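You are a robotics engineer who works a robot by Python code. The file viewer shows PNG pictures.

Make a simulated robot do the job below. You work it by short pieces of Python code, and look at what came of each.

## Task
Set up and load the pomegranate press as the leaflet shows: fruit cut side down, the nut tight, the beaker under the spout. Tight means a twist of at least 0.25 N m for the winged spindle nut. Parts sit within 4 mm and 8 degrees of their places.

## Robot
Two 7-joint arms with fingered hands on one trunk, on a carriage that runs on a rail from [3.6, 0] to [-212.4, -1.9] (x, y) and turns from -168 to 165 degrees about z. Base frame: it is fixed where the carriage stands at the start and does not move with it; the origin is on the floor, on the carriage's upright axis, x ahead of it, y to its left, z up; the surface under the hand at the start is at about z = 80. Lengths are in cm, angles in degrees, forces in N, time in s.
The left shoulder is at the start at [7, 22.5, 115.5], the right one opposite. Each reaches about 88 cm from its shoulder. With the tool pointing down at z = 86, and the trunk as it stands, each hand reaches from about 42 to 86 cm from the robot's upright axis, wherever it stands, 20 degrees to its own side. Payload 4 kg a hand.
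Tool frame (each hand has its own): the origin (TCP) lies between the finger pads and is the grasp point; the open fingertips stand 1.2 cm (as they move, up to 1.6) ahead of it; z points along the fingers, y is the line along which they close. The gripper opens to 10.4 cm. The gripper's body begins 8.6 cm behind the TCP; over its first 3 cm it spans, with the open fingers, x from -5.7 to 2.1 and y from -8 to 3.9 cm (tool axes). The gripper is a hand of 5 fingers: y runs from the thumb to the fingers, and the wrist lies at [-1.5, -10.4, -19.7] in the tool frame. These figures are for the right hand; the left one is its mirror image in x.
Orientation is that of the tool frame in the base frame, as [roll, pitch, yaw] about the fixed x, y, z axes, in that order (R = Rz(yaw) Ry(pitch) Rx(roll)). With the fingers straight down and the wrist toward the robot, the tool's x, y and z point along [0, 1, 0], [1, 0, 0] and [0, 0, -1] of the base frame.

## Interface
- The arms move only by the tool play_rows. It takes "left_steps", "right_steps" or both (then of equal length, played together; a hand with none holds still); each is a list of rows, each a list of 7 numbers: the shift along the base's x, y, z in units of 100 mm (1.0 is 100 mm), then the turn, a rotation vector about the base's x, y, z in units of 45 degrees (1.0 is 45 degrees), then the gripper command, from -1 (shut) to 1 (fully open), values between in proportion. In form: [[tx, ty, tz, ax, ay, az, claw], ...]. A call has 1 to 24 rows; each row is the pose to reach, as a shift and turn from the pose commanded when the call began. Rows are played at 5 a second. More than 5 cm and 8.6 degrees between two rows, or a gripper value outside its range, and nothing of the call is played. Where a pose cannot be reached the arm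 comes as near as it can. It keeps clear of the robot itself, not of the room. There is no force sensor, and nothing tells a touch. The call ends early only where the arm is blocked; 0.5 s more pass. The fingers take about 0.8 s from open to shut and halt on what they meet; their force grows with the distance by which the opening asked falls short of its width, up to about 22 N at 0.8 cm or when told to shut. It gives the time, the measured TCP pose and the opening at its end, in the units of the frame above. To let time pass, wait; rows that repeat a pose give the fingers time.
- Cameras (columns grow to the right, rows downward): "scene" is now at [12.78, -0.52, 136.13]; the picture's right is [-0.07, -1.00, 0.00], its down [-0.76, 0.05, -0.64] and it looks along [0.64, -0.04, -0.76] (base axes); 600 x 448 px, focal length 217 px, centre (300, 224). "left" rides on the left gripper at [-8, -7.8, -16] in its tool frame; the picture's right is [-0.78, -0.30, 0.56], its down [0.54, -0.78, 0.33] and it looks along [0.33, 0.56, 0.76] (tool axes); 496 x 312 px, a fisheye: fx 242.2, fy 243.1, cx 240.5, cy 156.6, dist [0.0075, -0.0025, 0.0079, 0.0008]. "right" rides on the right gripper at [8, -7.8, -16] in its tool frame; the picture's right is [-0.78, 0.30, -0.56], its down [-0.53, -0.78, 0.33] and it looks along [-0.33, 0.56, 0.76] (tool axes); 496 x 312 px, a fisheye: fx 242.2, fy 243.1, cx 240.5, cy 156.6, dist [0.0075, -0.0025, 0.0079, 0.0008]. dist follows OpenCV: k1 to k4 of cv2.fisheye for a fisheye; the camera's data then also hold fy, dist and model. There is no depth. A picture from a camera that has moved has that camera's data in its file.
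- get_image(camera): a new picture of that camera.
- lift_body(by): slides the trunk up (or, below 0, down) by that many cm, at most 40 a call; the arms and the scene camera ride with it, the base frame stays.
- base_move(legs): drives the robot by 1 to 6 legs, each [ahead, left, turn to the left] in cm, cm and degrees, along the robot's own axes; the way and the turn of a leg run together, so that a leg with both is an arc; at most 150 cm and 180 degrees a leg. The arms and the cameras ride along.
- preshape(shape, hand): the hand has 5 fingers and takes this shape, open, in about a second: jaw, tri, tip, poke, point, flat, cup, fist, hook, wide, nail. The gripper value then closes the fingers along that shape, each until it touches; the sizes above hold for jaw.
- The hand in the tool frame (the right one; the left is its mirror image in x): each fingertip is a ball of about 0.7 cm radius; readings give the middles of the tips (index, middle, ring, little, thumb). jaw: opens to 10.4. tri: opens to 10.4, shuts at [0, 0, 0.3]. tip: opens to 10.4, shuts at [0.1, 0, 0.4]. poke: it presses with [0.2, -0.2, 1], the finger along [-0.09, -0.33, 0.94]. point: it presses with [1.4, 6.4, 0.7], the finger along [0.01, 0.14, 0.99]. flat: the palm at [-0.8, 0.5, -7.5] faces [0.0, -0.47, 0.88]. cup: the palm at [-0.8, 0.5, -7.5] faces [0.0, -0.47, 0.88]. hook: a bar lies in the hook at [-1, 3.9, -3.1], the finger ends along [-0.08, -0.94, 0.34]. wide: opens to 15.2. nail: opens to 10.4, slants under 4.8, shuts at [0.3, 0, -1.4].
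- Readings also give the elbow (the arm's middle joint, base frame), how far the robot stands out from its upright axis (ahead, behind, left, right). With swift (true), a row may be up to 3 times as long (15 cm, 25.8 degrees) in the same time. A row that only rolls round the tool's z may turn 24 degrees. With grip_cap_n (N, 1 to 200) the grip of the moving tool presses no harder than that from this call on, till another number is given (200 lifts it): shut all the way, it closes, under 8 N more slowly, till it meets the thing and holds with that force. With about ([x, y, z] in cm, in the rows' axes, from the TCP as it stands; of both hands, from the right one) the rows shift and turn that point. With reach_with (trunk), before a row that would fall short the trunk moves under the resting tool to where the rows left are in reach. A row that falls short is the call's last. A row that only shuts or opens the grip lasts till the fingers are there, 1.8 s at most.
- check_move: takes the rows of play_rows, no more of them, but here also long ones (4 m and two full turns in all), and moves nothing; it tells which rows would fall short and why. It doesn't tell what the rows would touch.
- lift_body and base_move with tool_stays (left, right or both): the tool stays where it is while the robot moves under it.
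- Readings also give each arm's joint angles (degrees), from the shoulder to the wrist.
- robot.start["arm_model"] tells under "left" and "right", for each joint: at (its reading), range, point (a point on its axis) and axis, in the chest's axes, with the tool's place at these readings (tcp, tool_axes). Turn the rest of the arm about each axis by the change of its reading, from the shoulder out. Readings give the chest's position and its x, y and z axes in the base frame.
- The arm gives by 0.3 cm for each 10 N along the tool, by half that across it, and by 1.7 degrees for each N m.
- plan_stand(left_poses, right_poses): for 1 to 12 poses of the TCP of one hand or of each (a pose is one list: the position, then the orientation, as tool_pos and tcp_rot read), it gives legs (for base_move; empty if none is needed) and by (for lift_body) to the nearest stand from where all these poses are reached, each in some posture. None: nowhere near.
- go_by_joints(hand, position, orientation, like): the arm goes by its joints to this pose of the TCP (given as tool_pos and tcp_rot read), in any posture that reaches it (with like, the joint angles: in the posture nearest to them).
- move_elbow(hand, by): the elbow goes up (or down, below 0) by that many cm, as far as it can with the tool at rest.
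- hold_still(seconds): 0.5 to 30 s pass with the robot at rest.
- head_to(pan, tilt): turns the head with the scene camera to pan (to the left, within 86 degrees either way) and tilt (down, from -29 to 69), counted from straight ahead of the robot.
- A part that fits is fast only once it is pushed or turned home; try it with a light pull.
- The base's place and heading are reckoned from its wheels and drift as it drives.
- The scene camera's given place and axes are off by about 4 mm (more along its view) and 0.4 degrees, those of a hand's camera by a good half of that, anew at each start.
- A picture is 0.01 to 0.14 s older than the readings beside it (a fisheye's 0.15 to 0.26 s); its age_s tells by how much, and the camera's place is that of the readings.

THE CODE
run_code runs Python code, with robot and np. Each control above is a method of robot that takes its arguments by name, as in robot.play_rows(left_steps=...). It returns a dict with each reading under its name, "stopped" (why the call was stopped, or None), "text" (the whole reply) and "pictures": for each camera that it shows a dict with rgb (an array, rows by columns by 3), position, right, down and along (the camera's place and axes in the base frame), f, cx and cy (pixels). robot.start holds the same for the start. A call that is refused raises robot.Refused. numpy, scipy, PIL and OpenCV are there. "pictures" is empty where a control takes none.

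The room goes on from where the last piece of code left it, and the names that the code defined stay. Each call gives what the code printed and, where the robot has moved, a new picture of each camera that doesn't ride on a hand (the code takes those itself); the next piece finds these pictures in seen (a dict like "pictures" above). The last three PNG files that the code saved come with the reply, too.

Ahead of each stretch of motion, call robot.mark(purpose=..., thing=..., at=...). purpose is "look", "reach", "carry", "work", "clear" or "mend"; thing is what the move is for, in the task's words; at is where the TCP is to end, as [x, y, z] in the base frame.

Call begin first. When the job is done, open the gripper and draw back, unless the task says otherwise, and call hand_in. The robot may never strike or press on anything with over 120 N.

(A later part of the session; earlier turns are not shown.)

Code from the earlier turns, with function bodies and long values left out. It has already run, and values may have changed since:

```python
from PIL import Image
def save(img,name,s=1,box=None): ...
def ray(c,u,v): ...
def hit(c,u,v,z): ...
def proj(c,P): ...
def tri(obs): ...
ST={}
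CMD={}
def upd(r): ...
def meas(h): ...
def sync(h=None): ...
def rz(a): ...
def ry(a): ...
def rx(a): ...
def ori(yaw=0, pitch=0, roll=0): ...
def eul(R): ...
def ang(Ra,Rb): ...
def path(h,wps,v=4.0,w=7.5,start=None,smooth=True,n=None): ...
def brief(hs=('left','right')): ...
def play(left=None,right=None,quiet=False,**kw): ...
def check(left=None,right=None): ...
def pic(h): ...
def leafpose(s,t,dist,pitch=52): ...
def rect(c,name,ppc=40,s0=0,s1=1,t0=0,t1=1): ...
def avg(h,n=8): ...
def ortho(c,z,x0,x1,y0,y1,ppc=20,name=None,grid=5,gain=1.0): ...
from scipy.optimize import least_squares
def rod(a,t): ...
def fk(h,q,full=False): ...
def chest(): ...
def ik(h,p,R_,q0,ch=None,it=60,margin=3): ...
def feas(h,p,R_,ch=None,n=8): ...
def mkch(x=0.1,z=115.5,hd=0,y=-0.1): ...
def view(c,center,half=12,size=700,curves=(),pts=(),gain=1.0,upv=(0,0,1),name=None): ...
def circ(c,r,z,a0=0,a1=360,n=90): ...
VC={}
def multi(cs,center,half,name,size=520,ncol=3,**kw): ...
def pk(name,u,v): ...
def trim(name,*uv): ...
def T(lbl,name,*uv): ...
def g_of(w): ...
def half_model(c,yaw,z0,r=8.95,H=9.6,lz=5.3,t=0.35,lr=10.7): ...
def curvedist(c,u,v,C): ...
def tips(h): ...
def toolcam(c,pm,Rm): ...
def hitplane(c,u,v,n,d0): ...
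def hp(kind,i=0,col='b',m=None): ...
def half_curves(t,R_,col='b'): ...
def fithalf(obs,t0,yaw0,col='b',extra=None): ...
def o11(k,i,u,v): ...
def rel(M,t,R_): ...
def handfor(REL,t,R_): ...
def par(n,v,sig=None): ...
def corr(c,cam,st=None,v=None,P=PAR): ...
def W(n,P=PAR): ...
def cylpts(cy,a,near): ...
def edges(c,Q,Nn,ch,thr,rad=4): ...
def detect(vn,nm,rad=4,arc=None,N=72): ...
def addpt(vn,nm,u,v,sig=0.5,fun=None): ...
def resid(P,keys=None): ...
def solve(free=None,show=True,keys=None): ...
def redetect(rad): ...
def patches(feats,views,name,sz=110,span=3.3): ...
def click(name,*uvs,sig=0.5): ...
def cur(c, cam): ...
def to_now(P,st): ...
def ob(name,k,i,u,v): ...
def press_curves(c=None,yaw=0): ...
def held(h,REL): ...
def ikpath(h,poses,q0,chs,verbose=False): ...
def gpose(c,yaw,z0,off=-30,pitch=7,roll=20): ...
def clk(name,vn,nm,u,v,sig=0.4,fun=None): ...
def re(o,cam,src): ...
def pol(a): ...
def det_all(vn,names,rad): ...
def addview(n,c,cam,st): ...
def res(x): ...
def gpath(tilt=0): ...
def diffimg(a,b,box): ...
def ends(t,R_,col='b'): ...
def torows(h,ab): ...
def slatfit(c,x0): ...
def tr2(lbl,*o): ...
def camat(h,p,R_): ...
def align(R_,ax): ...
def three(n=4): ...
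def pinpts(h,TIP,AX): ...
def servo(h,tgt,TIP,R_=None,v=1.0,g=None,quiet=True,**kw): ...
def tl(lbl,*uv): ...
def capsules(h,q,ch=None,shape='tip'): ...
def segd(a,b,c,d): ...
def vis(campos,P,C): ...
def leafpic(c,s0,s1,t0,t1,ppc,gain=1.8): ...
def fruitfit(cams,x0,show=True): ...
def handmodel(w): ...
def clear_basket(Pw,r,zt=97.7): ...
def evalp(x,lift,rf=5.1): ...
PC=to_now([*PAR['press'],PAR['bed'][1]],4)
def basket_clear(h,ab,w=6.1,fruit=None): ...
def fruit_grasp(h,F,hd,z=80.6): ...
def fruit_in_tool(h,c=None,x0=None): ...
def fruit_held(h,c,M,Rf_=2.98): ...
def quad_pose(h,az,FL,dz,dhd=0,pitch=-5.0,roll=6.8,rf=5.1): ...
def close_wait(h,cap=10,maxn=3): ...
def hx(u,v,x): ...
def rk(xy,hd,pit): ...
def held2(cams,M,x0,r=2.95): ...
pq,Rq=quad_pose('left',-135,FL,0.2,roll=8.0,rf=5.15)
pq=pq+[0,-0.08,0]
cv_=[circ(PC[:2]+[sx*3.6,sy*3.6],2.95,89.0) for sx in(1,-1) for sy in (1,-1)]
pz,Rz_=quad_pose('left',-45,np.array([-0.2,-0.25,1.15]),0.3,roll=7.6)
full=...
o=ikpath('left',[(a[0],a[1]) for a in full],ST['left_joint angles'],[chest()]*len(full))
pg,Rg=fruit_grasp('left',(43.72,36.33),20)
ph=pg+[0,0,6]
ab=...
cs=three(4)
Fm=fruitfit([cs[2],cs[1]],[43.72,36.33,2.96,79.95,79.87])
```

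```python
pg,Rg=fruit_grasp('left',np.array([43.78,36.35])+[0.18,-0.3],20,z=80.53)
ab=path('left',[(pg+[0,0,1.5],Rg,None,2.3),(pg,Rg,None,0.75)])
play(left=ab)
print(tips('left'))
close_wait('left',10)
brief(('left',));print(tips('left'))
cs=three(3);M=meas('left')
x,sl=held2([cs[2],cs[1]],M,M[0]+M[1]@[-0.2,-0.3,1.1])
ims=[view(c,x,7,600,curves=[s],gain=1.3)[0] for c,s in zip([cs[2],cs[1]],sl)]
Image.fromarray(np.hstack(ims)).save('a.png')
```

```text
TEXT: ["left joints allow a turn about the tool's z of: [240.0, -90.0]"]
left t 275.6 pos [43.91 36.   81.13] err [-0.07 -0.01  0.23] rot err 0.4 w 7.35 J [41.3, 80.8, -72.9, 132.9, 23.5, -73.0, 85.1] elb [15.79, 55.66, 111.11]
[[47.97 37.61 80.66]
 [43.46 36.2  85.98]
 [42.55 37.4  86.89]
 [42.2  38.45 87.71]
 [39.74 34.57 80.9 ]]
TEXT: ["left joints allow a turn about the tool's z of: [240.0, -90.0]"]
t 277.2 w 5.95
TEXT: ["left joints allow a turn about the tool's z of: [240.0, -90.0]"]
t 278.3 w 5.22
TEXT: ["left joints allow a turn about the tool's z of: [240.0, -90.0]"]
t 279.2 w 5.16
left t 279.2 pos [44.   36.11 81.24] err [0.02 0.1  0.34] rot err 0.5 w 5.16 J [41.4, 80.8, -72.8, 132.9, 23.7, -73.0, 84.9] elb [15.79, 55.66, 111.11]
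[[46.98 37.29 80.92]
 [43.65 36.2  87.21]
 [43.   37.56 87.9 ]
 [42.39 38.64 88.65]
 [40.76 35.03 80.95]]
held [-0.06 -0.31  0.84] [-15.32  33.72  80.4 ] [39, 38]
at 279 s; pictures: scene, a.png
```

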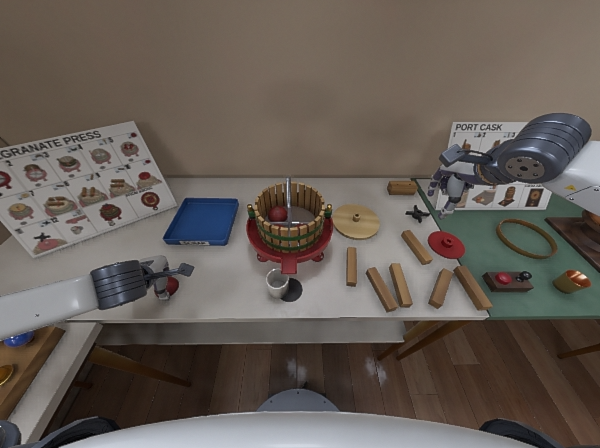

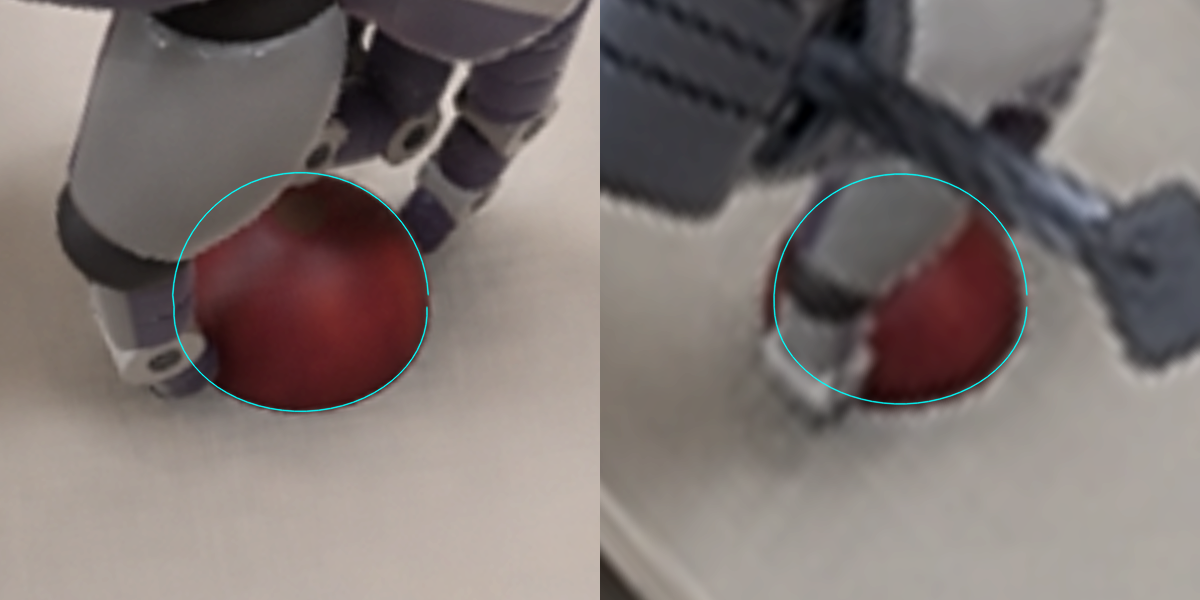

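```python
FL=np.array([-0.1,-0.25,1.1])
pq,Rq=quad_pose('left',-45,FL,0.3,roll=7.8,rf=5.12)
w1=[(pg+[0,0,1.5],None,-1,0.6),(pg+[0.2,-0.3,4],None,-1,1.5)]
w2=[(np.r_[47,29,97],ori(26,-2,7),-1,3.5),(np.r_[53,15,107],ori(36,-4,7.4),-1,3.8),(np.r_[58,6,109.3],ori(42,-5,7.6),-1,3.5),(np.r_[pq[:2]+[0.3,-0.3],108.8],Rq,-1,2.8),(np.r_[pq[:2]+[0.3,-0.3],102],Rq,-1,2.3)]
ab=path('left',w1+w2+[(pq+[0,0,4],Rq,-1,2),(pq,Rq,-1,1)])
r=check(left=ab)
print(basket_clear('left',ab,5.4))
print([round(float(np.hypot(max(np.linalg.norm(a[0][:2]-PC[:2])-3.5,0),max(a[0][2]-1.4-106.2,0))),1) for a in ab])
o=ikpath('left',[(a[0],a[1]) for a in ab],ST['left_joint angles'],[chest()]*len(ab))
def segd(a,b,P):
    t=np.clip(((P-a)@(b-a))/max((b-a)@(b-a),1e-9),0,1);return np.linalg.norm(P-(a+t[:,None]*(b-a)),axis=1)
OB=np.vstack([circ(PC,9.4,97.6),np.stack([np.full(20,PC[0]),np.full(20,PC[1]),np.linspace(95,106.2,20)],1)])
print([round(float(min(segd(a,b,OB).min()-r_ for a,b,r_ in capsules('left',q[:7])[:3])),1) for q in o])
```

```text
31 rows: every row is in reach
left fingertips at the last pose, as now bent (base frame): [[65.0, 1.4, 89.8], [62.9, -0.7, 96.5], [61.8, 0.2, 97.3], [61.0, 1.0, 98.0], [60.3, -3.4, 90.5]]
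[(16.8, 25.6, 15.2), (16.8, 25.6, 15.4), (16.8, 25.6, 15.8), (16.7, 25.3, 16.4), (15.8, 23.9, 16.7), (15.1, 22.0, 17.5), (15.1, 20.2, 18.7), (15.7, 18.8, 17.6), (16.3, 17.1, 16.2), (14.6, 15.3, 14.7), (12.0, 14.2, 14.0), (10.1, 14.0, 14.3), (9.4, 13.6, 15.2), (9.2, 10.6, 16.1), (9.1, 7.5, 16.8), (9.9, 4.8, 22.8), (10.6, 3.0, 33.0), (10.7, 2.5, 32.9), (10.4, 3.6, 32.8), (9.7, 5.4, 32.6), (7.5, 4.5, 30.4), (5.3, 2.8, 28.2), (3.3, 1.4, 26.0), (1.9, 1.0, 24.1), (1.2, 0.9, 22.1), (0.6, 0.7, 20.2), (0.2, 0.5, 18.4), (0.2, 0.5, 17.5), (0.2, 0.5, 16.5), (0.1, 0.5, 15.6), (0.0, 0.5, 14.6)]
[33.4, 33.4, 33.3, 33.1, 31.9, 30.1, 28.4, 26.6, 24.2, 21.1, 18.0, 15.0, 11.9, 8.7, 5.4, 2.5, 1.6, 1.5, 1.3, 2.3, 2.1, 2.1, 2.1, 2.0, 1.9, 1.8, 1.7, 1.7, 1.7, 1.7, 1.7]
[23.6, 23.7, 23.7, 23.8, 23.2, 22.5, 22.2, 22.4, 22.2, 21.9, 21.5, 20.5, 20.1, 19.6, 19.0, 19.0, 19.2, 19.2, 19.5, 19.2, 17.4, 15.5, 13.7, 12.1, 10.5, 8.9, 7.5, 6.8, 6.1, 5.4, 4.7]
at 279 s; pictures: scene
```

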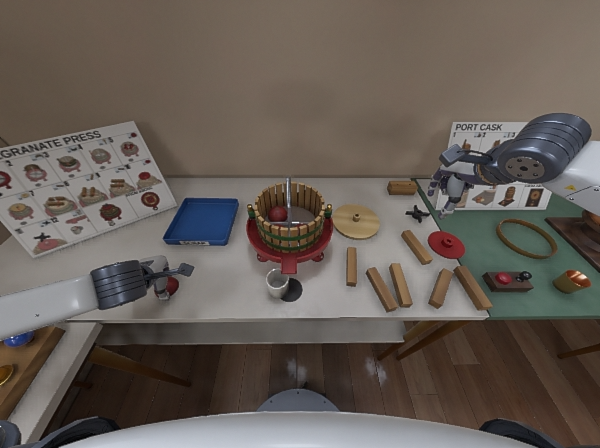

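```python
w2=[(np.r_[47,29,97],ori(26,-2,7),-1,3.5),(np.r_[53,15,107.5],ori(36,-4,7.4),-1,3.8),(np.r_[58,6,110],ori(42,-5,7.6),-1,3.5),(np.r_[pq[:2]+[0.3,-0.3],109.5],Rq,-1,2.5),(np.r_[pq[:2]+[0.3,-0.3],102],Rq,-1,2.3)]
robot.mark(purpose='carry',thing='fourth pomegranate half',at=[float(v) for v in pq])
play(left=path('left',w1),quiet=True)
print(ST['left_gripper_width'])
if ST['left_gripper_width']>4.95:
    play(left=path('left',w2))
cs=three(4);M=meas('left');print(tips('left'))
x,sl=held2([cs[2],cs[1]],M,M[0]+M[1]@[-0.1,-0.3,1.1])
ims=[view(c,x-[0,0,3],10,600,curves=[s],gain=1.3,pts=[np.r_[PC[:2]+[sx*3.6,sy*3.6],91.95] for sx in(1,-1) for sy in (1,-1)]+[np.r_[PC[:2],89.5],np.r_[PC[:2],106.15]])[0] for c,s in zip([cs[2],cs[1]],sl)]
Image.fromarray(np.hstack(ims)).save('a.png')
```

```text
TEXT: ["left joints allow a turn about the tool's z of: [240.0, -90.0]"]
5.15
TEXT: ["left joints allow a turn about the tool's z of: [170.0, -40.0]"]
left t 285.0 pos [ 63.23  -1.22 101.89] err [ 0.02  0.17 -0.11] rot err 0.2 w 5.1 J [108.3, -0.9, -106.7, 68.2, 85.7, -99.2, 106.9] elb [42.94, 19.95, 126.55]
[[ 65.49   1.05 101.17]
 [ 63.36  -0.9  107.85]
 [ 62.25  -0.   108.76]
 [ 61.47   0.84 109.47]
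 [ 60.6   -3.67 101.91]]
held [0.15 0.17 1.55] [  3.99  -3.27 100.37] [39, 66]
at 285 s; pictures: scene, a.png
```

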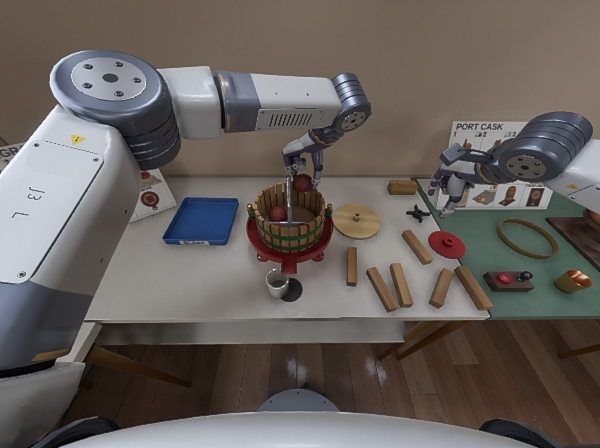

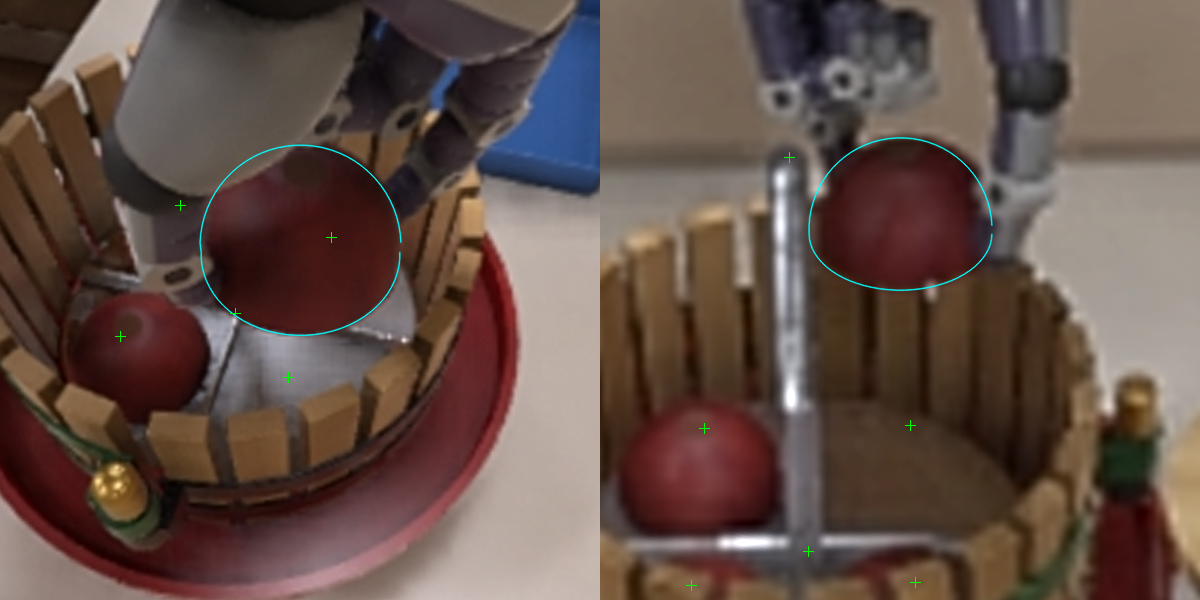

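```python
FL=np.array([-0.05,-0.15,1.17])
pq,Rq=quad_pose('left',-45,FL,0.3,roll=7.6,rf=5.08)
pq=pq+[0,-0.12,0]
ab=path('left',[(pq+[0,0,9],Rq,-1,2.0),(pq+[0,0,3],Rq,-1,2.2),(pq,Rq,-1,1)])
print(basket_clear('left',ab,5.4))
play(left=ab)
print(tips('left'))
M=meas('left');print('fruit centre',M[0]+M[1]@FL-np.r_[PC[:2],0])
cs=three(3)
x,sl=held2([cs[1]],M,M[0]+M[1]@FL)
multi([cs[2],cs[1]],M[0]+[0,0,2],9,'a.png',size=600,gain=1.4,curves=[circ(PC[:2]+[3.6,-3.6],2.95,89.0)])
```

```text
[(2.1, 0.9, 24.1), (1.4, 0.8, 22.0), (0.5, 0.5, 19.9), (0.2, 0.5, 17.7), (0.2, 0.5, 16.7), (0.1, 0.5, 15.7), (0.0, 0.5, 14.8)]
TEXT: ["left joints allow a turn about the tool's z of: [170.0, -50.0]"]
left t 286.8 pos [62.77 -1.15 91.05] err [-0.09  0.14  0.55] rot err 0.5 w 5.13 J [99.4, -1.4, -112.8, 70.6, 80.4, -91.3, 114.1] elb [44.16, 19.55, 120.75]
[[64.86  1.01 90.37]
 [62.83 -0.82 97.01]
 [61.7   0.08 97.91]
 [60.92  0.92 98.61]
 [60.23 -3.67 91.04]]
fruit centre [ 3.52 -3.58 89.9 ]
held [-5.91  6.06  7.96] [10.97 -3.14 81.95] [61]
at 287 s; pictures: scene, a.png
```

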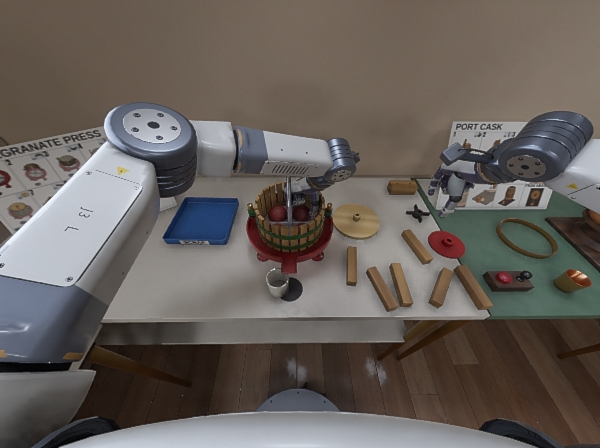

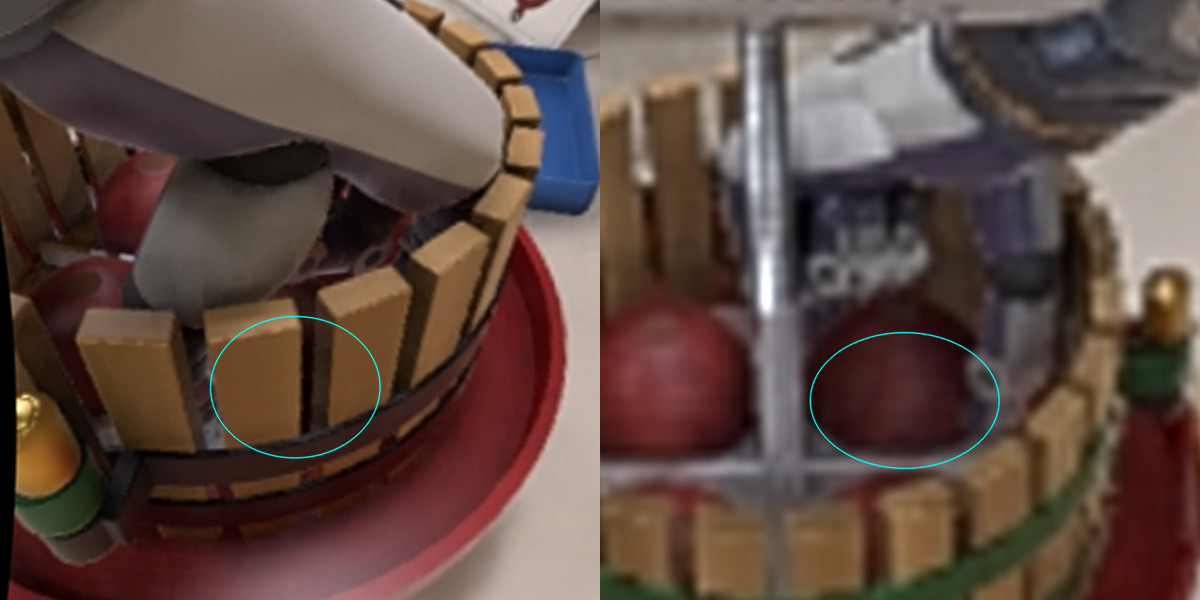

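```python
robot.mark(purpose='clear',thing='fourth pomegranate half',at=[float(v) for v in pq+[0,0,13]])
play(left=[(pq+[0,0,0.2],Rq,g_of(6.1))]*2,grip_cap_n=4,quiet=True)
print(tips('left'))
ab=path('left',[(pq+[0,0,2],Rq,None,1.0),(pq+[0.1,-0.1,9],Rq,None,2.5),(pq+[0.5,-0.3,18.5],Rq,None,3)])
play(left=ab,grip_cap_n=200)
cs=three(5);LQ2=cs[2];SQ2=cs[1]
multi([cs[2],cs[1]],[59,2,91],9,'a.png',size=700,curves=cv_,gain=1.4,pts=[np.r_[PC[:2]+[sx*3.6,sy*3.6],92.2] for sx in(1,-1) for sy in (1,-1)]+[np.r_[PC[:2],89.5]])
```

```text
TEXT: ["left joints allow a turn about the tool's z of: [170.0, -50.0]"]
[[65.09  1.41 90.32]
 [62.77 -0.78 96.96]
 [61.64  0.12 97.86]
 [60.85  0.96 98.56]
 [60.12 -3.88 91.  ]]
TEXT: ["left joints allow a turn about the tool's z of: [160.0, -30.0]"]
left t 289.8 pos [ 63.22  -1.57 109.02] err [-0.14  0.02  0.02] rot err 0.1 w 6.2 J [113.9, -2.1, -103.5, 63.2, 88.5, -104.1, 101.2] elb [41.31, 19.29, 129.71]
at 290 s; pictures: scene, a.png
```

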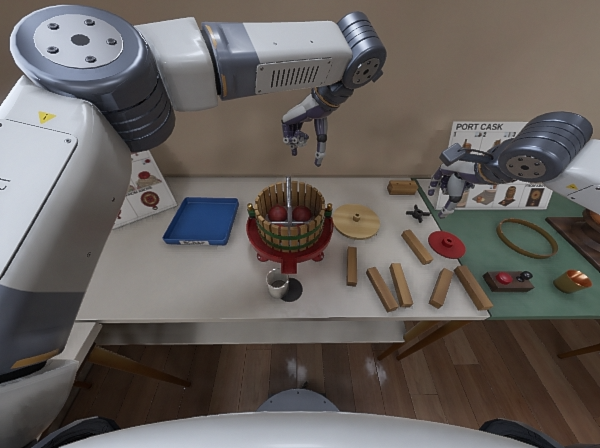

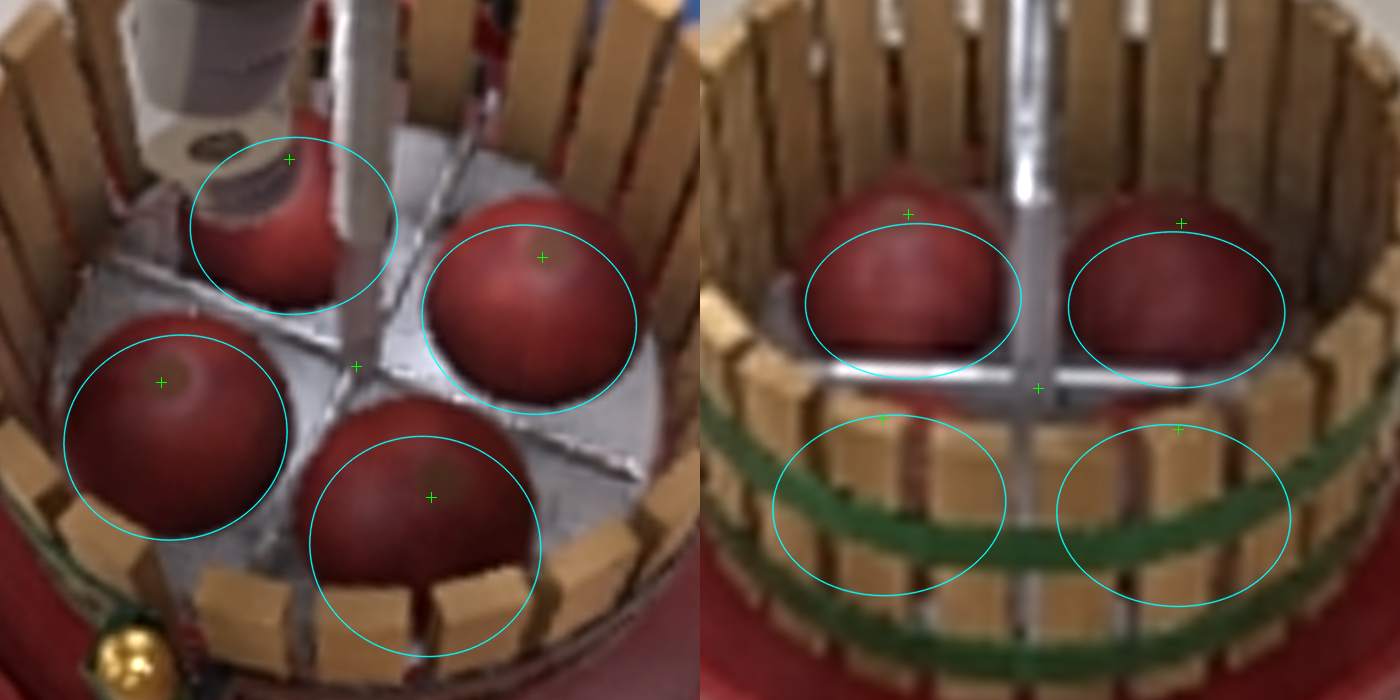

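```python
LQ2=cur(avg('left',12),'left');SQ2=cur(avg('scene',12),'scene')
multi([LQ2],[59,2.3,90.5],8.5,'a.png',size=1100,gain=1.5)
multi([SQ2],[61,2.3,91],8,'b.png',size=900,gain=1.7)
print(LQ2['position'])
```

```text
[ 66.01 -13.2  124.4 ]
at 290 s; pictures: a.png, b.png
```

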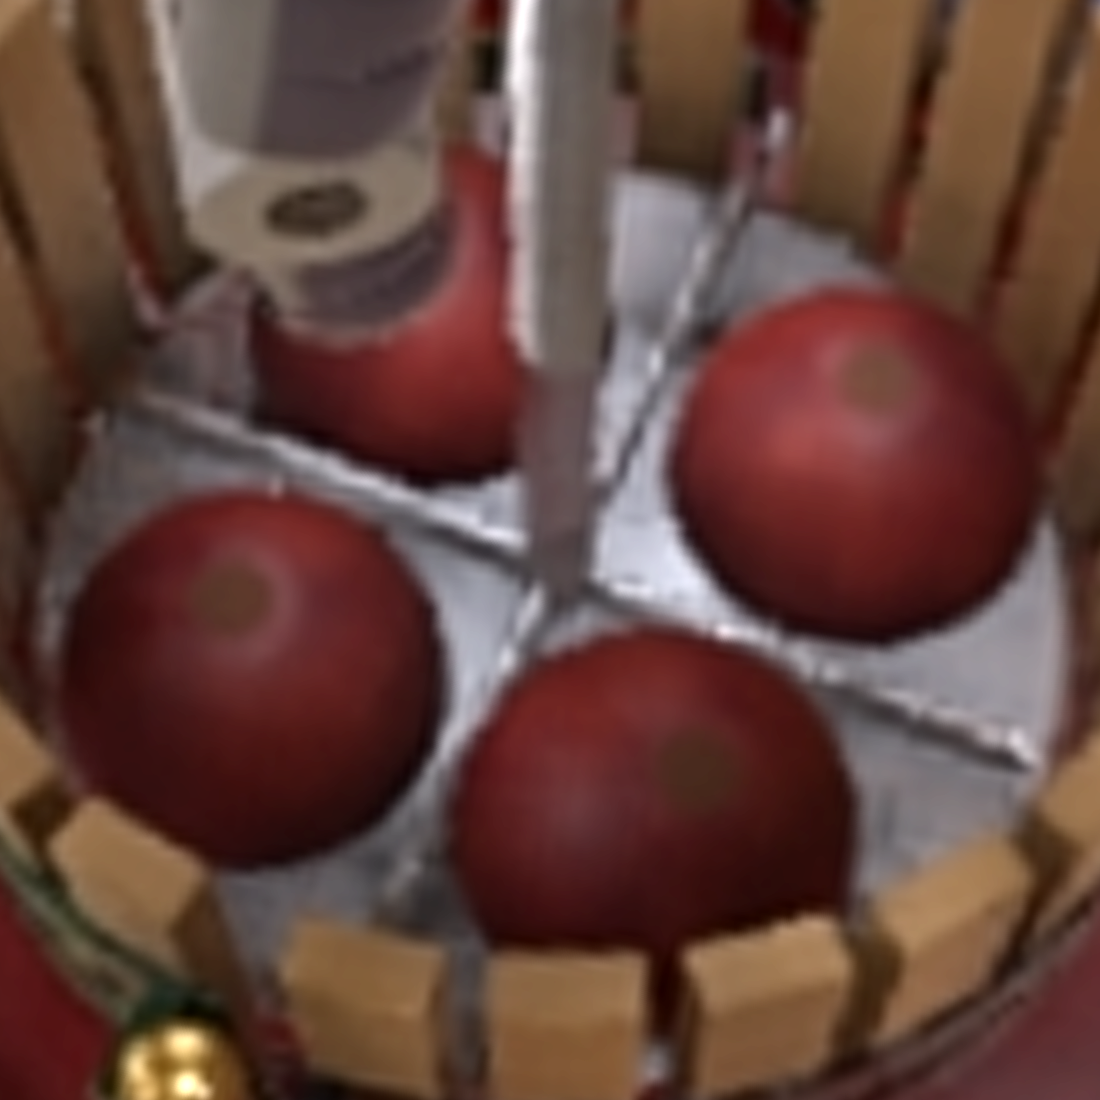

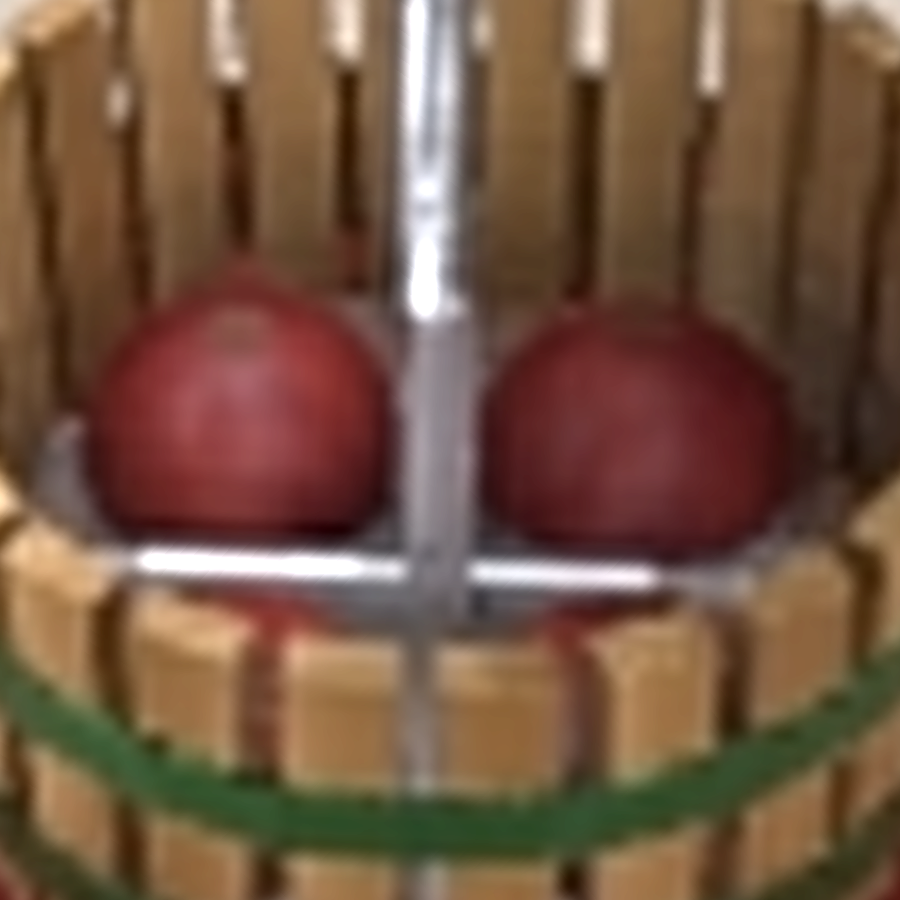

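```python
va=VC['a.png'][0];vb=VC['b.png'][0]
def sphfit(obs,x0,r=None):
    def f(x):
        rr=r or x[3];out=[]
        for vc,pts in obs:
            for u,v in pts:
                d=ray(vc,u,v);d=d/np.linalg.norm(d);w=x[:3]-vc['position'];out.append(np.linalg.norm(w-(w@d)*d)-rr)
        return np.array(out)
    s=least_squares(f,np.r_[x0,2.95] if r is None else np.array(x0,float));print('sphere',s.x-np.r_[PC[:2],0,0][:len(s.x)],np.abs(s.fun).max());return s.x
A4=[(452,820),(470,745),(520,680),(580,643),(655,626),(730,642),(795,685),(840,750),(857,820)]
B4=[(483,430),(500,375),(545,330),(600,305),(650,302),(710,320),(765,365),(795,430)]
A1=[(668,460),(685,390),(730,330),(790,296),(855,285),(925,302),(990,345),(1030,410),(1042,465)]
B1=[(85,430),(100,370),(145,315),(200,287),(245,283),(300,298),(355,340),(388,400)]
s4=sphfit([(va,A4),(vb,B4)],[62.5,-1.3,89.3]);s1=sphfit([(va,A1),(vb,B1)],[62.5,6,89.3])
s4=sphfit([(va,A4),(vb,B4)],[62.5,-1.3,89.3],2.95);s1=sphfit([(va,A1),(vb,B1)],[62.5,6,89.3],2.95)
c4=tr2('crown4',pk('a.png',698,770),pk('b.png',650,325));c1=tr2('crown1',pk('a.png',875,377),pk('b.png',238,330))
for c_,s_ in((c4,s4),(c1,s1)):
    d=c_-s_;print(d,np.degrees(np.arctan2(np.hypot(*d[:2]),d[2])))
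for uv in((560,585),(140,403),(1025,760),(745,195),(395,895)): print(uv,hit(va,*uv,89.5)-np.r_[PC[:2],0],hit(va,*uv,89.2)-np.r_[PC[:2],0])
A3=[(62,680),(80,610),(130,545),(190,503),(255,488),(325,505),(395,555),(435,620),(445,680)]
s3=sphfit([(va,A3)],[55.5,-1.3,89.3],2.95)
for nm,uv in (('3',(233,597)),('1',(875,377)),('4',(698,770))): print(nm,hit(va,*uv,92.2)-np.r_[PC[:2],0])
```

```text
sphere [ 3.13 -3.3  89.59  3.01] 0.2041131500044857
sphere [ 3.59  3.95 89.29  2.94] 0.09300556397563042
sphere [ 3.11 -3.29 89.72] 0.16958969549434633
sphere [ 3.59  3.95 89.28] 0.09719165914303352
crown4 [62.69 -1.07 92.69] 0.7
crown1 [62.64  6.2  92.22] 0.2
[ 0.56 -0.1   2.97] 10.877118412807558
[ 0.04 -0.08  2.94] 1.6236738049119621
(560, 585) [ 0.18 -0.06 89.5 ] [ 0.12  0.07 89.2 ]
(140, 403) [-7.46  0.12 89.5 ] [-7.58  0.26 89.2 ]
(1025, 760) [ 7.86  0.15 89.5 ] [ 7.87  0.29 89.2 ]
(745, 195) [ 0.02  8.02 89.5 ] [-0.04  8.22 89.2 ]
(395, 895) [ 0.04 -5.74 89.5 ] [-0.02 -5.66 89.2 ]
sphere [-3.54 -3.38 89.15] 0.06796695540410091
3 [-3.55 -3.4  92.2 ]
1 [ 3.63  3.92 92.2 ]
4 [ 3.66 -3.09 92.2 ]
at 290 s; pictures: none, as the robot has not moved
```

```python
FR=[np.r_[PC[:2],0]+v for v in ([3.59,3.95,89.25],[-3.6,3.6,89.25],[-3.54,-3.38,89.25])]
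F4a=np.r_[PC[:2],0]+[3.12,-3.3,89.7];F4b=np.r_[PC[:2],0]+[3.68,-3.5,89.25]
def pushpose(x,T_):
    hd,pit,rol,w=x;R_=ori(hd,pit,rol);return T_-R_@[0,-(w/2+0.75),0.3],R_
e=np.radians(34);TB=F4b+3.62*np.r_[-np.cos(e)*pol(-14)[:2],np.sin(e)];TA=TB+[-1.05,0.35,0.35]
print(TA-np.r_[PC[:2],0],TB-np.r_[PC[:2],0],np.linalg.norm(TA-F4a),np.linalg.norm(TA-FR[2]))
def clr(x,det=False):
    P,r,nm=handmodel(x[3]);P=P*[-1,1,1];out=[]
    for T_,F4 in ((TA+[0,0,6],F4a),(TA+[0,0,3],F4a),(TA,F4a),(TB,F4b)):
        p,R_=pushpose(x,T_);Pw=p+P@R_.T
        a,b=clear_basket(Pw-[PC[0],PC[1],0],r)
        f=min((np.linalg.norm(Pw-c,axis=1)-2.95-r).min() for c in FR)
        g=(np.linalg.norm(Pw-F4,axis=1)-2.95-r)[(nm!=3)].min()
        out.append([a.min(),b.min(),f+0.3,g+0.2])
    return np.array(out) if det else np.min(out)
from scipy.optimize import minimize
for x0 in ([0,15,20,4.5],[20,15,15,4.5],[-15,15,20,4.5]):
    s=minimize(lambda x:-clr(x)+0.0002*(x[0]-20)**2+max(x[3]-7,0),x0,method='Nelder-Mead');print(s.x,clr(s.x));print(clr(s.x,True))
```

```text
[-0.28 -2.42 91.62] [ 0.77 -2.77 91.27] 4.005456987736216 4.143182462815888
[ 0.   15.24 27.43  3.74] 0.0847157452961893
[[2.81 0.08 5.65 5.89]
 [1.69 0.08 2.98 2.98]
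 [0.08 0.08 0.74 0.2 ]
 [0.08 0.86 1.28 0.49]]
[20.  15.  15.   4.5] -1.1
[[ 3.02 -0.75  5.65  6.51]
 [ 2.53 -1.1   2.98  3.77]
 [ 1.37 -1.1   0.79  1.35]
 [ 0.92 -0.68  1.42  1.56]]
[-13.44  17.88  27.44   3.52] 0.0872204511851567
[[2.62 0.12 5.65 5.95]
 [1.63 0.12 2.98 2.99]
 [0.09 0.12 0.67 0.09]
 [0.09 0.81 1.1  0.38]]
at 290 s; pictures: none, as the robot has not moved
```

```python
from scipy.optimize import differential_evolution
def push2(x,who):
    hd,pit,rol,w,e,az=x;R_=ori(hd,pit,rol);e=np.radians(e)
    tl=np.array([0,-(w/2+0.75),0.3]) if who=='thumb' else np.array([-0.05,w/2+0.65,0.4])
    TB=F4b+3.63*np.r_[-np.cos(e)*pol(az)[:2],np.sin(e)]
    TA=TB+[-0.75,0.27,0.55]
    return TA-R_@tl,TB-R_@tl,R_,TA,TB
def clr2(x,who,det=False):
    P,r,nm=handmodel(x[3]);P=P*[-1,1,1];out=[]
    pA,pB,R_,_,_=push2(x,who);Q=P@R_.T
    ex=np.ones(len(P),bool);ex[np.where(nm==(3 if who=='thumb' else 2))[0][[0,1] if who=='thumb' else [3,4]]]=False
    for p,F4 in ((pA+[0,0,6],F4a),(pA+[0,0,3],F4a),(pA,F4a),(pB,F4b)):
        Pw=p+Q
        a,b=clear_basket(Pw-[PC[0],PC[1],0],r)
        f=min((np.linalg.norm(Pw-c,axis=1)-2.95-r).min() for c in FR)
        g=(np.linalg.norm(Pw-F4,axis=1)-2.95-r)[ex].min()
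        out.append([a.min(),b.min(),f+0.2,g+0.5])
    return np.array(out) if det else np.min(out)
res={}
for who in ('thumb','index'):
    s=differential_evolution(lambda x:-clr2(x,who)+0.00002*(x[0]-45)**2,[(-30,90),(-25,25),(0,40),(0,6),(35,52),(-45,0)],seed=1,maxiter=60,popsize=12,polish=False)
    res[who]=s.x;print(who,s.x,clr2(s.x,who));print(clr2(s.x,who,True))
```

```text
thumb [ 57.38 -12.58  18.68   1.4   51.67 -44.14] 0.42319652297125954
[[3.58 0.42 5.88 5.97]
 [2.13 0.42 3.19 3.39]
 [1.2  0.42 0.9  1.22]
 [0.42 0.79 0.74 1.05]]
index [-24.9  -10.56  20.37   0.01  51.9  -19.7 ] 0.6042606036171319
[[4.13 0.61 6.82 6.74]
 [2.3  0.61 4.07 3.85]
 [1.28 0.61 1.6  1.1 ]
 [0.6  0.63 1.68 0.91]]
at 290 s; pictures: none, as the robot has not moved
```

```python
xx=[-23,-9.5,20.8,0.0,48,-20]
print(clr2(xx,'index',True))
pA,pB,Rp,TA,TB=push2(xx,'index')
print(pA,pB,TA-np.r_[PC[:2],0],TB-np.r_[PC[:2],0],np.linalg.norm(TA-F4a))
ab=path('left',[(np.r_[pA[:2]+[0.6,-2.0],105.5],ori(-15,-9,19),-1,2.0),(pA+[0,-0.8,7.5],Rp,-1,2.0),(pA+[0,0,2.5],Rp,-1,1.6)],w=7)
print(basket_clear('left',ab[:5],5),basket_clear('left',ab[5:],1.0))
r=check(left=ab+[(pA,Rp,-1),(pB,Rp,-1)])
o=ikpath('left',[(a[0],a[1]) for a in ab]+[(pB,Rp)],ST['left_joint angles'],[chest()]*(len(ab)+1));print(o[-1])
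print([round(float(min(segd(a,b,OB).min()-r_ for a,b,r_ in capsules('left',q[:7])[:5])),1) for q in o])
```

```text
[[4.15 0.31 6.6  6.64]
 [2.44 0.31 3.84 3.76]
 [1.36 0.31 1.36 1.07]
 [0.72 0.83 1.44 0.88]]
[59.09  0.06 92.99] [59.84 -0.21 92.44] [ 0.65 -2.4  92.5 ] [ 1.4  -2.67 91.95] 3.8407112569043553
[(9.7, 5.2, 32.4), (9.4, 4.7, 31.8), (9.0, 4.2, 31.2), (8.6, 3.8, 30.6), (8.3, 3.5, 30.0)] [(8.5, 2.9, 29.4), (8.2, 2.7, 28.9), (7.9, 2.6, 28.3), (7.5, 2.5, 27.9), (6.3, 2.1, 26.0), (5.2, 1.7, 24.0), (4.5, 0.8, 22.0), (3.4, 0.6, 20.5), (2.5, 0.5, 18.9), (2.2, 0.3, 17.4)]
17 rows: every row is in reach
left fingertips at the last pose, as now bent (base frame): [[63.2, -1.4, 91.5], [59.8, -1.0, 97.2], [60.2, 0.1, 98.6], [60.6, 0.8, 99.6], [56.2, 1.5, 92.9]]
[ 103.05   10.67 -111.54   93.95   67.04  -72.27   59.08    0.  ]
[9.3, 8.9, 8.6, 8.3, 7.9, 7.6, 7.3, 7.0, 6.8, 5.2, 3.6, 2.2, 1.3, 0.8, 0.5, 0.8]
at 290 s; pictures: scene
```

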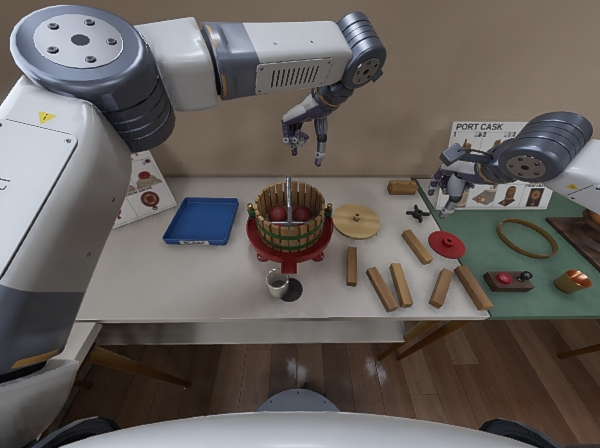

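```python
xx=[-23,-9.5,22.3,0.0,49,-21]
print(clr2(xx,'index',True))
pA,pB,Rp,TA,TB=push2(xx,'index')
pA=pA+[0,-0.2,0];pB=pB+[0,-0.2,0]
robot.mark(purpose='mend',thing='fourth pomegranate half: nudge it off the rib',at=[float(v) for v in pB])
ab=path('left',[(np.r_[pA[:2]+[0.6,-2.0],104.5],ori(-15,-9,20),-1,2.0),(pA+[0,-0.6,7],Rp,-1,2.0),(pA+[0,0,1.2],Rp,-1,1.5)],w=7.5)
play(left=ab)
M=meas('left');print(tips('left')-np.r_[PC[:2],0]);print((tips('left')-M[0])@M[1])
cs=three(4)
multi([cs[2],cs[1]],[61,0,93],9,'a.png',size=700,gain=1.5,pts=[TA,TB,F4b+[0,0,2.95]])
```

```text
[[4.11 0.4  6.66 6.66]
 [2.38 0.4  3.9  3.78]
 [1.23 0.4  1.44 1.07]
 [0.6  0.82 1.51 0.88]]
TEXT: ["left joints allow a turn about the tool's z of: [130.0, -100.0]"]
left t 293.3 pos [59.2   0.05 94.29] err [0.05 0.18 0.06] rot err 0.3 w 0.0 J [104.1, 11.4, -109.0, 96.0, 67.3, -76.4, 58.2] elb [43.35, 27.09, 123.7]
[[  0.34  -2.4   93.7 ]
 [  0.24  -3.75  99.95]
 [  0.58  -2.56 101.2 ]
 [  1.02  -1.89 101.97]
 [ -0.06  -1.77  94.35]]
[[-0.26  0.29  0.49]
 [ 0.94 -0.33 -5.77]
 [ 2.54 -0.69 -6.41]
 [ 3.57 -0.68 -6.83]
 [ 0.33 -0.43  0.15]]
at 293 s; pictures: scene, a.png
```

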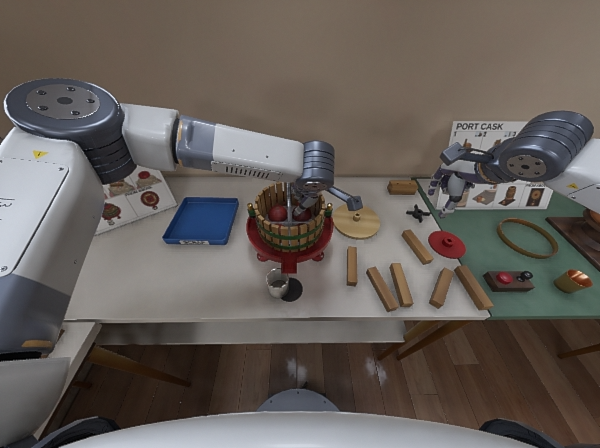

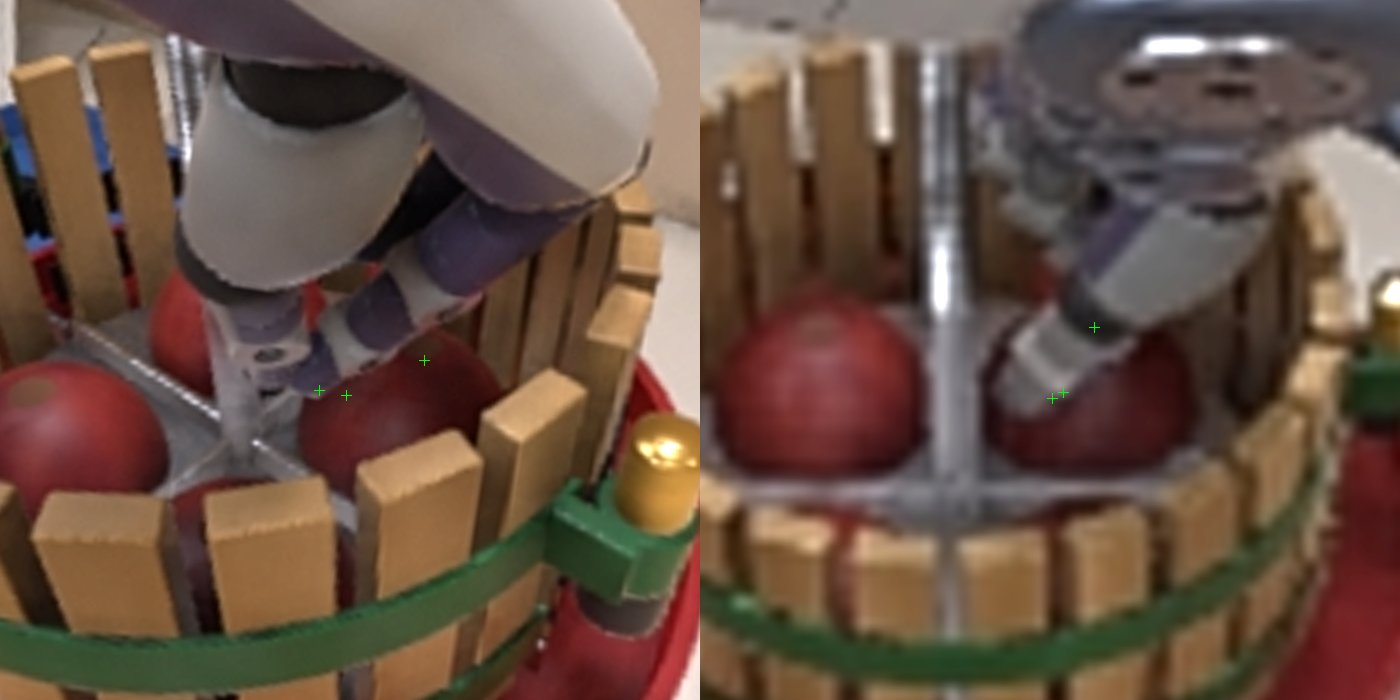

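```python
L0_=cs[2]
d=np.array([0.25,0.05,0])
ab=path('left',[(pA+d-[0.1,0,0.1],Rp,-1,0.7),(pB+d-[0.1,0,0],Rp,-1,0.3)])
play(left=ab)
print(tips('left')-np.r_[PC[:2],0])
cs=three(5)
multi([L0_,cs[2],cs[1]],[61.5,-0.5,91],6,'a.png',size=600,gain=1.7,pts=[F4b+[0,0,2.95],np.r_[PC[:2],89.5]],curves=[circ(F4b,2.95,89.25)])
```

```text
TEXT: ["left joints allow a turn about the tool's z of: [130.0, -100.0]"]
left t 294.6 pos [60.   -0.15 92.61] err [-0.05  0.2   0.13] rot err 0.2 w 0.0 J [101.9, 10.4, -110.5, 93.7, 65.5, -74.6, 58.4] elb [43.71, 26.75, 122.65]
[[  1.15  -2.6   92.02]
 [  1.15  -4.17  98.34]
 [  1.66  -2.97  99.62]
 [  1.97  -2.15 100.52]
 [  0.74  -1.97  92.67]]
at 295 s; pictures: scene, a.png
```

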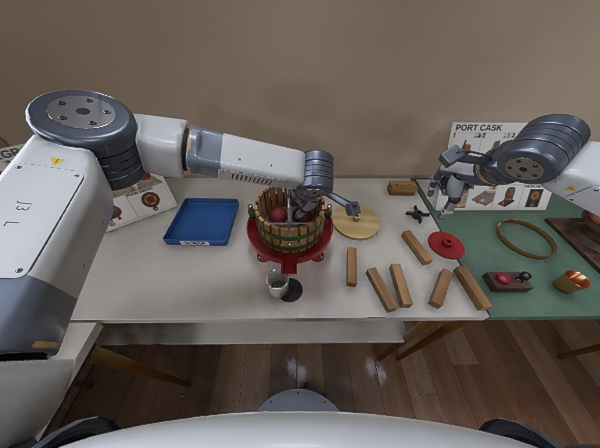

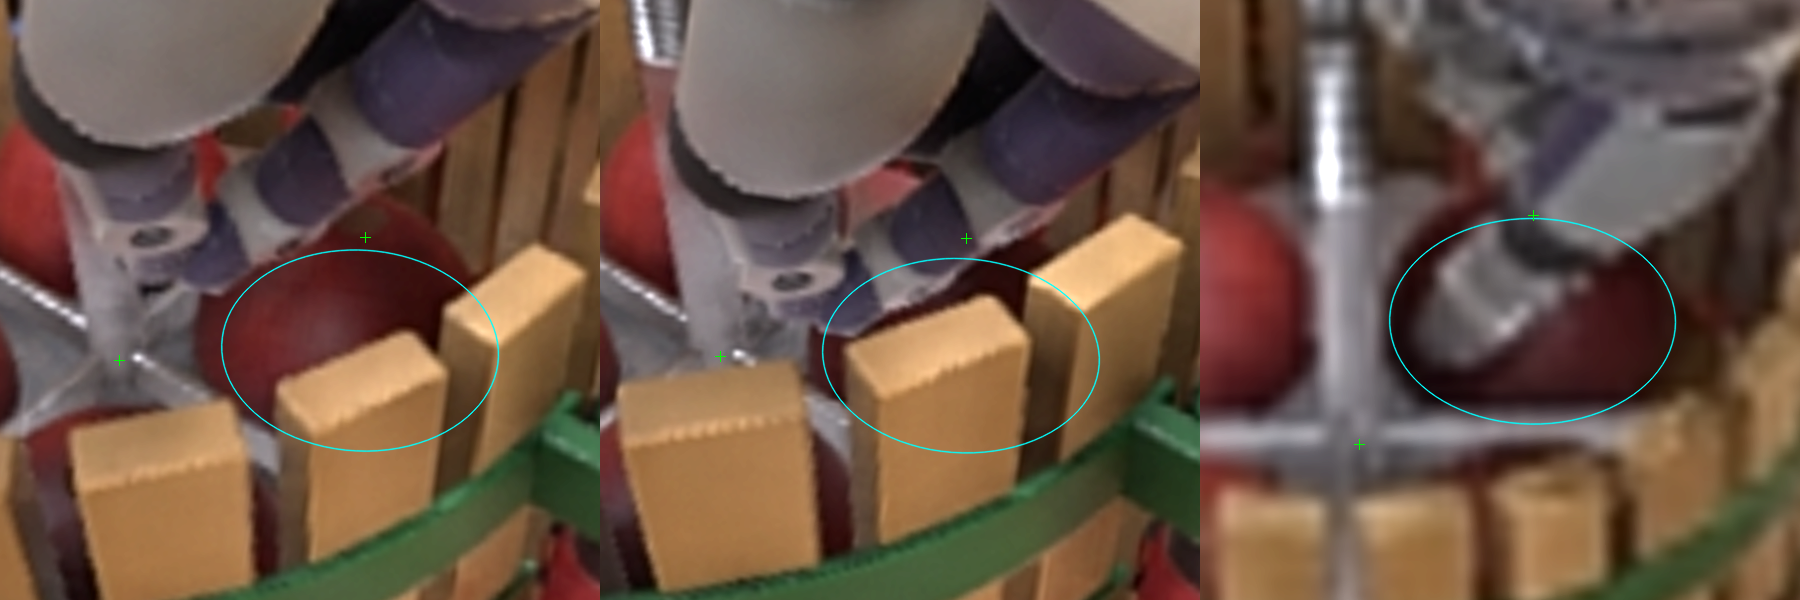

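```python
pC=CMD['left'][0]+[0.27,-0.12,-0.02]
play(left=[(CMD['left'][0]*0.5+pC*0.5,Rp,-1),(pC,Rp,-1)],quiet=True)
print(tips('left')-np.r_[PC[:2],0])
robot.mark(purpose='clear',thing='fourth pomegranate half',at=[float(v) for v in pC+[-1,-1.5,12]])
ab=path('left',[(pC+[-0.25,-0.05,1.2],Rp,-1,0.8),(pC+[-0.4,-0.8,7],Rp,g_of(1),2.2),(pC+[-1.0,-1.6,12],Rp,g_of(3),2.6)])
print(basket_clear('left',ab,1.5))
play(left=ab)
cs=three(10);LQ3=cs[2];SQ3=cs[1]
multi([LQ3,SQ3],[60,1,90.5],8,'a.png',size=900,gain=1.6)
```

```text
TEXT: ["left joints allow a turn about the tool's z of: [120.0, -90.0]"]
[[  1.35  -2.73  92.16]
 [  1.34  -4.25  98.33]
 [  1.84  -3.05  99.61]
 [  2.15  -2.22 100.5 ]
 [  0.93  -2.07  92.65]]
[(0.4, 0.8, 14.7), (0.7, 0.9, 15.8), (1.0, 1.2, 17.7), (2.2, 1.4, 19.6), (3.6, 1.7, 21.6), (4.7, 2.1, 23.9), (6.4, 2.5, 20.0)]
TEXT: ["left joints allow a turn about the tool's z of: [120.0, -80.0]"]
left t 297.3 pos [ 59.19  -1.86 104.64] err [-0.13  0.21  0.18] rot err 0.3 w 3.01 J [112.6, 9.3, -102.2, 91.2, 77.8, -82.3, 51.0] elb [41.77, 25.72, 128.81]
at 297 s; pictures: scene, a.png
```

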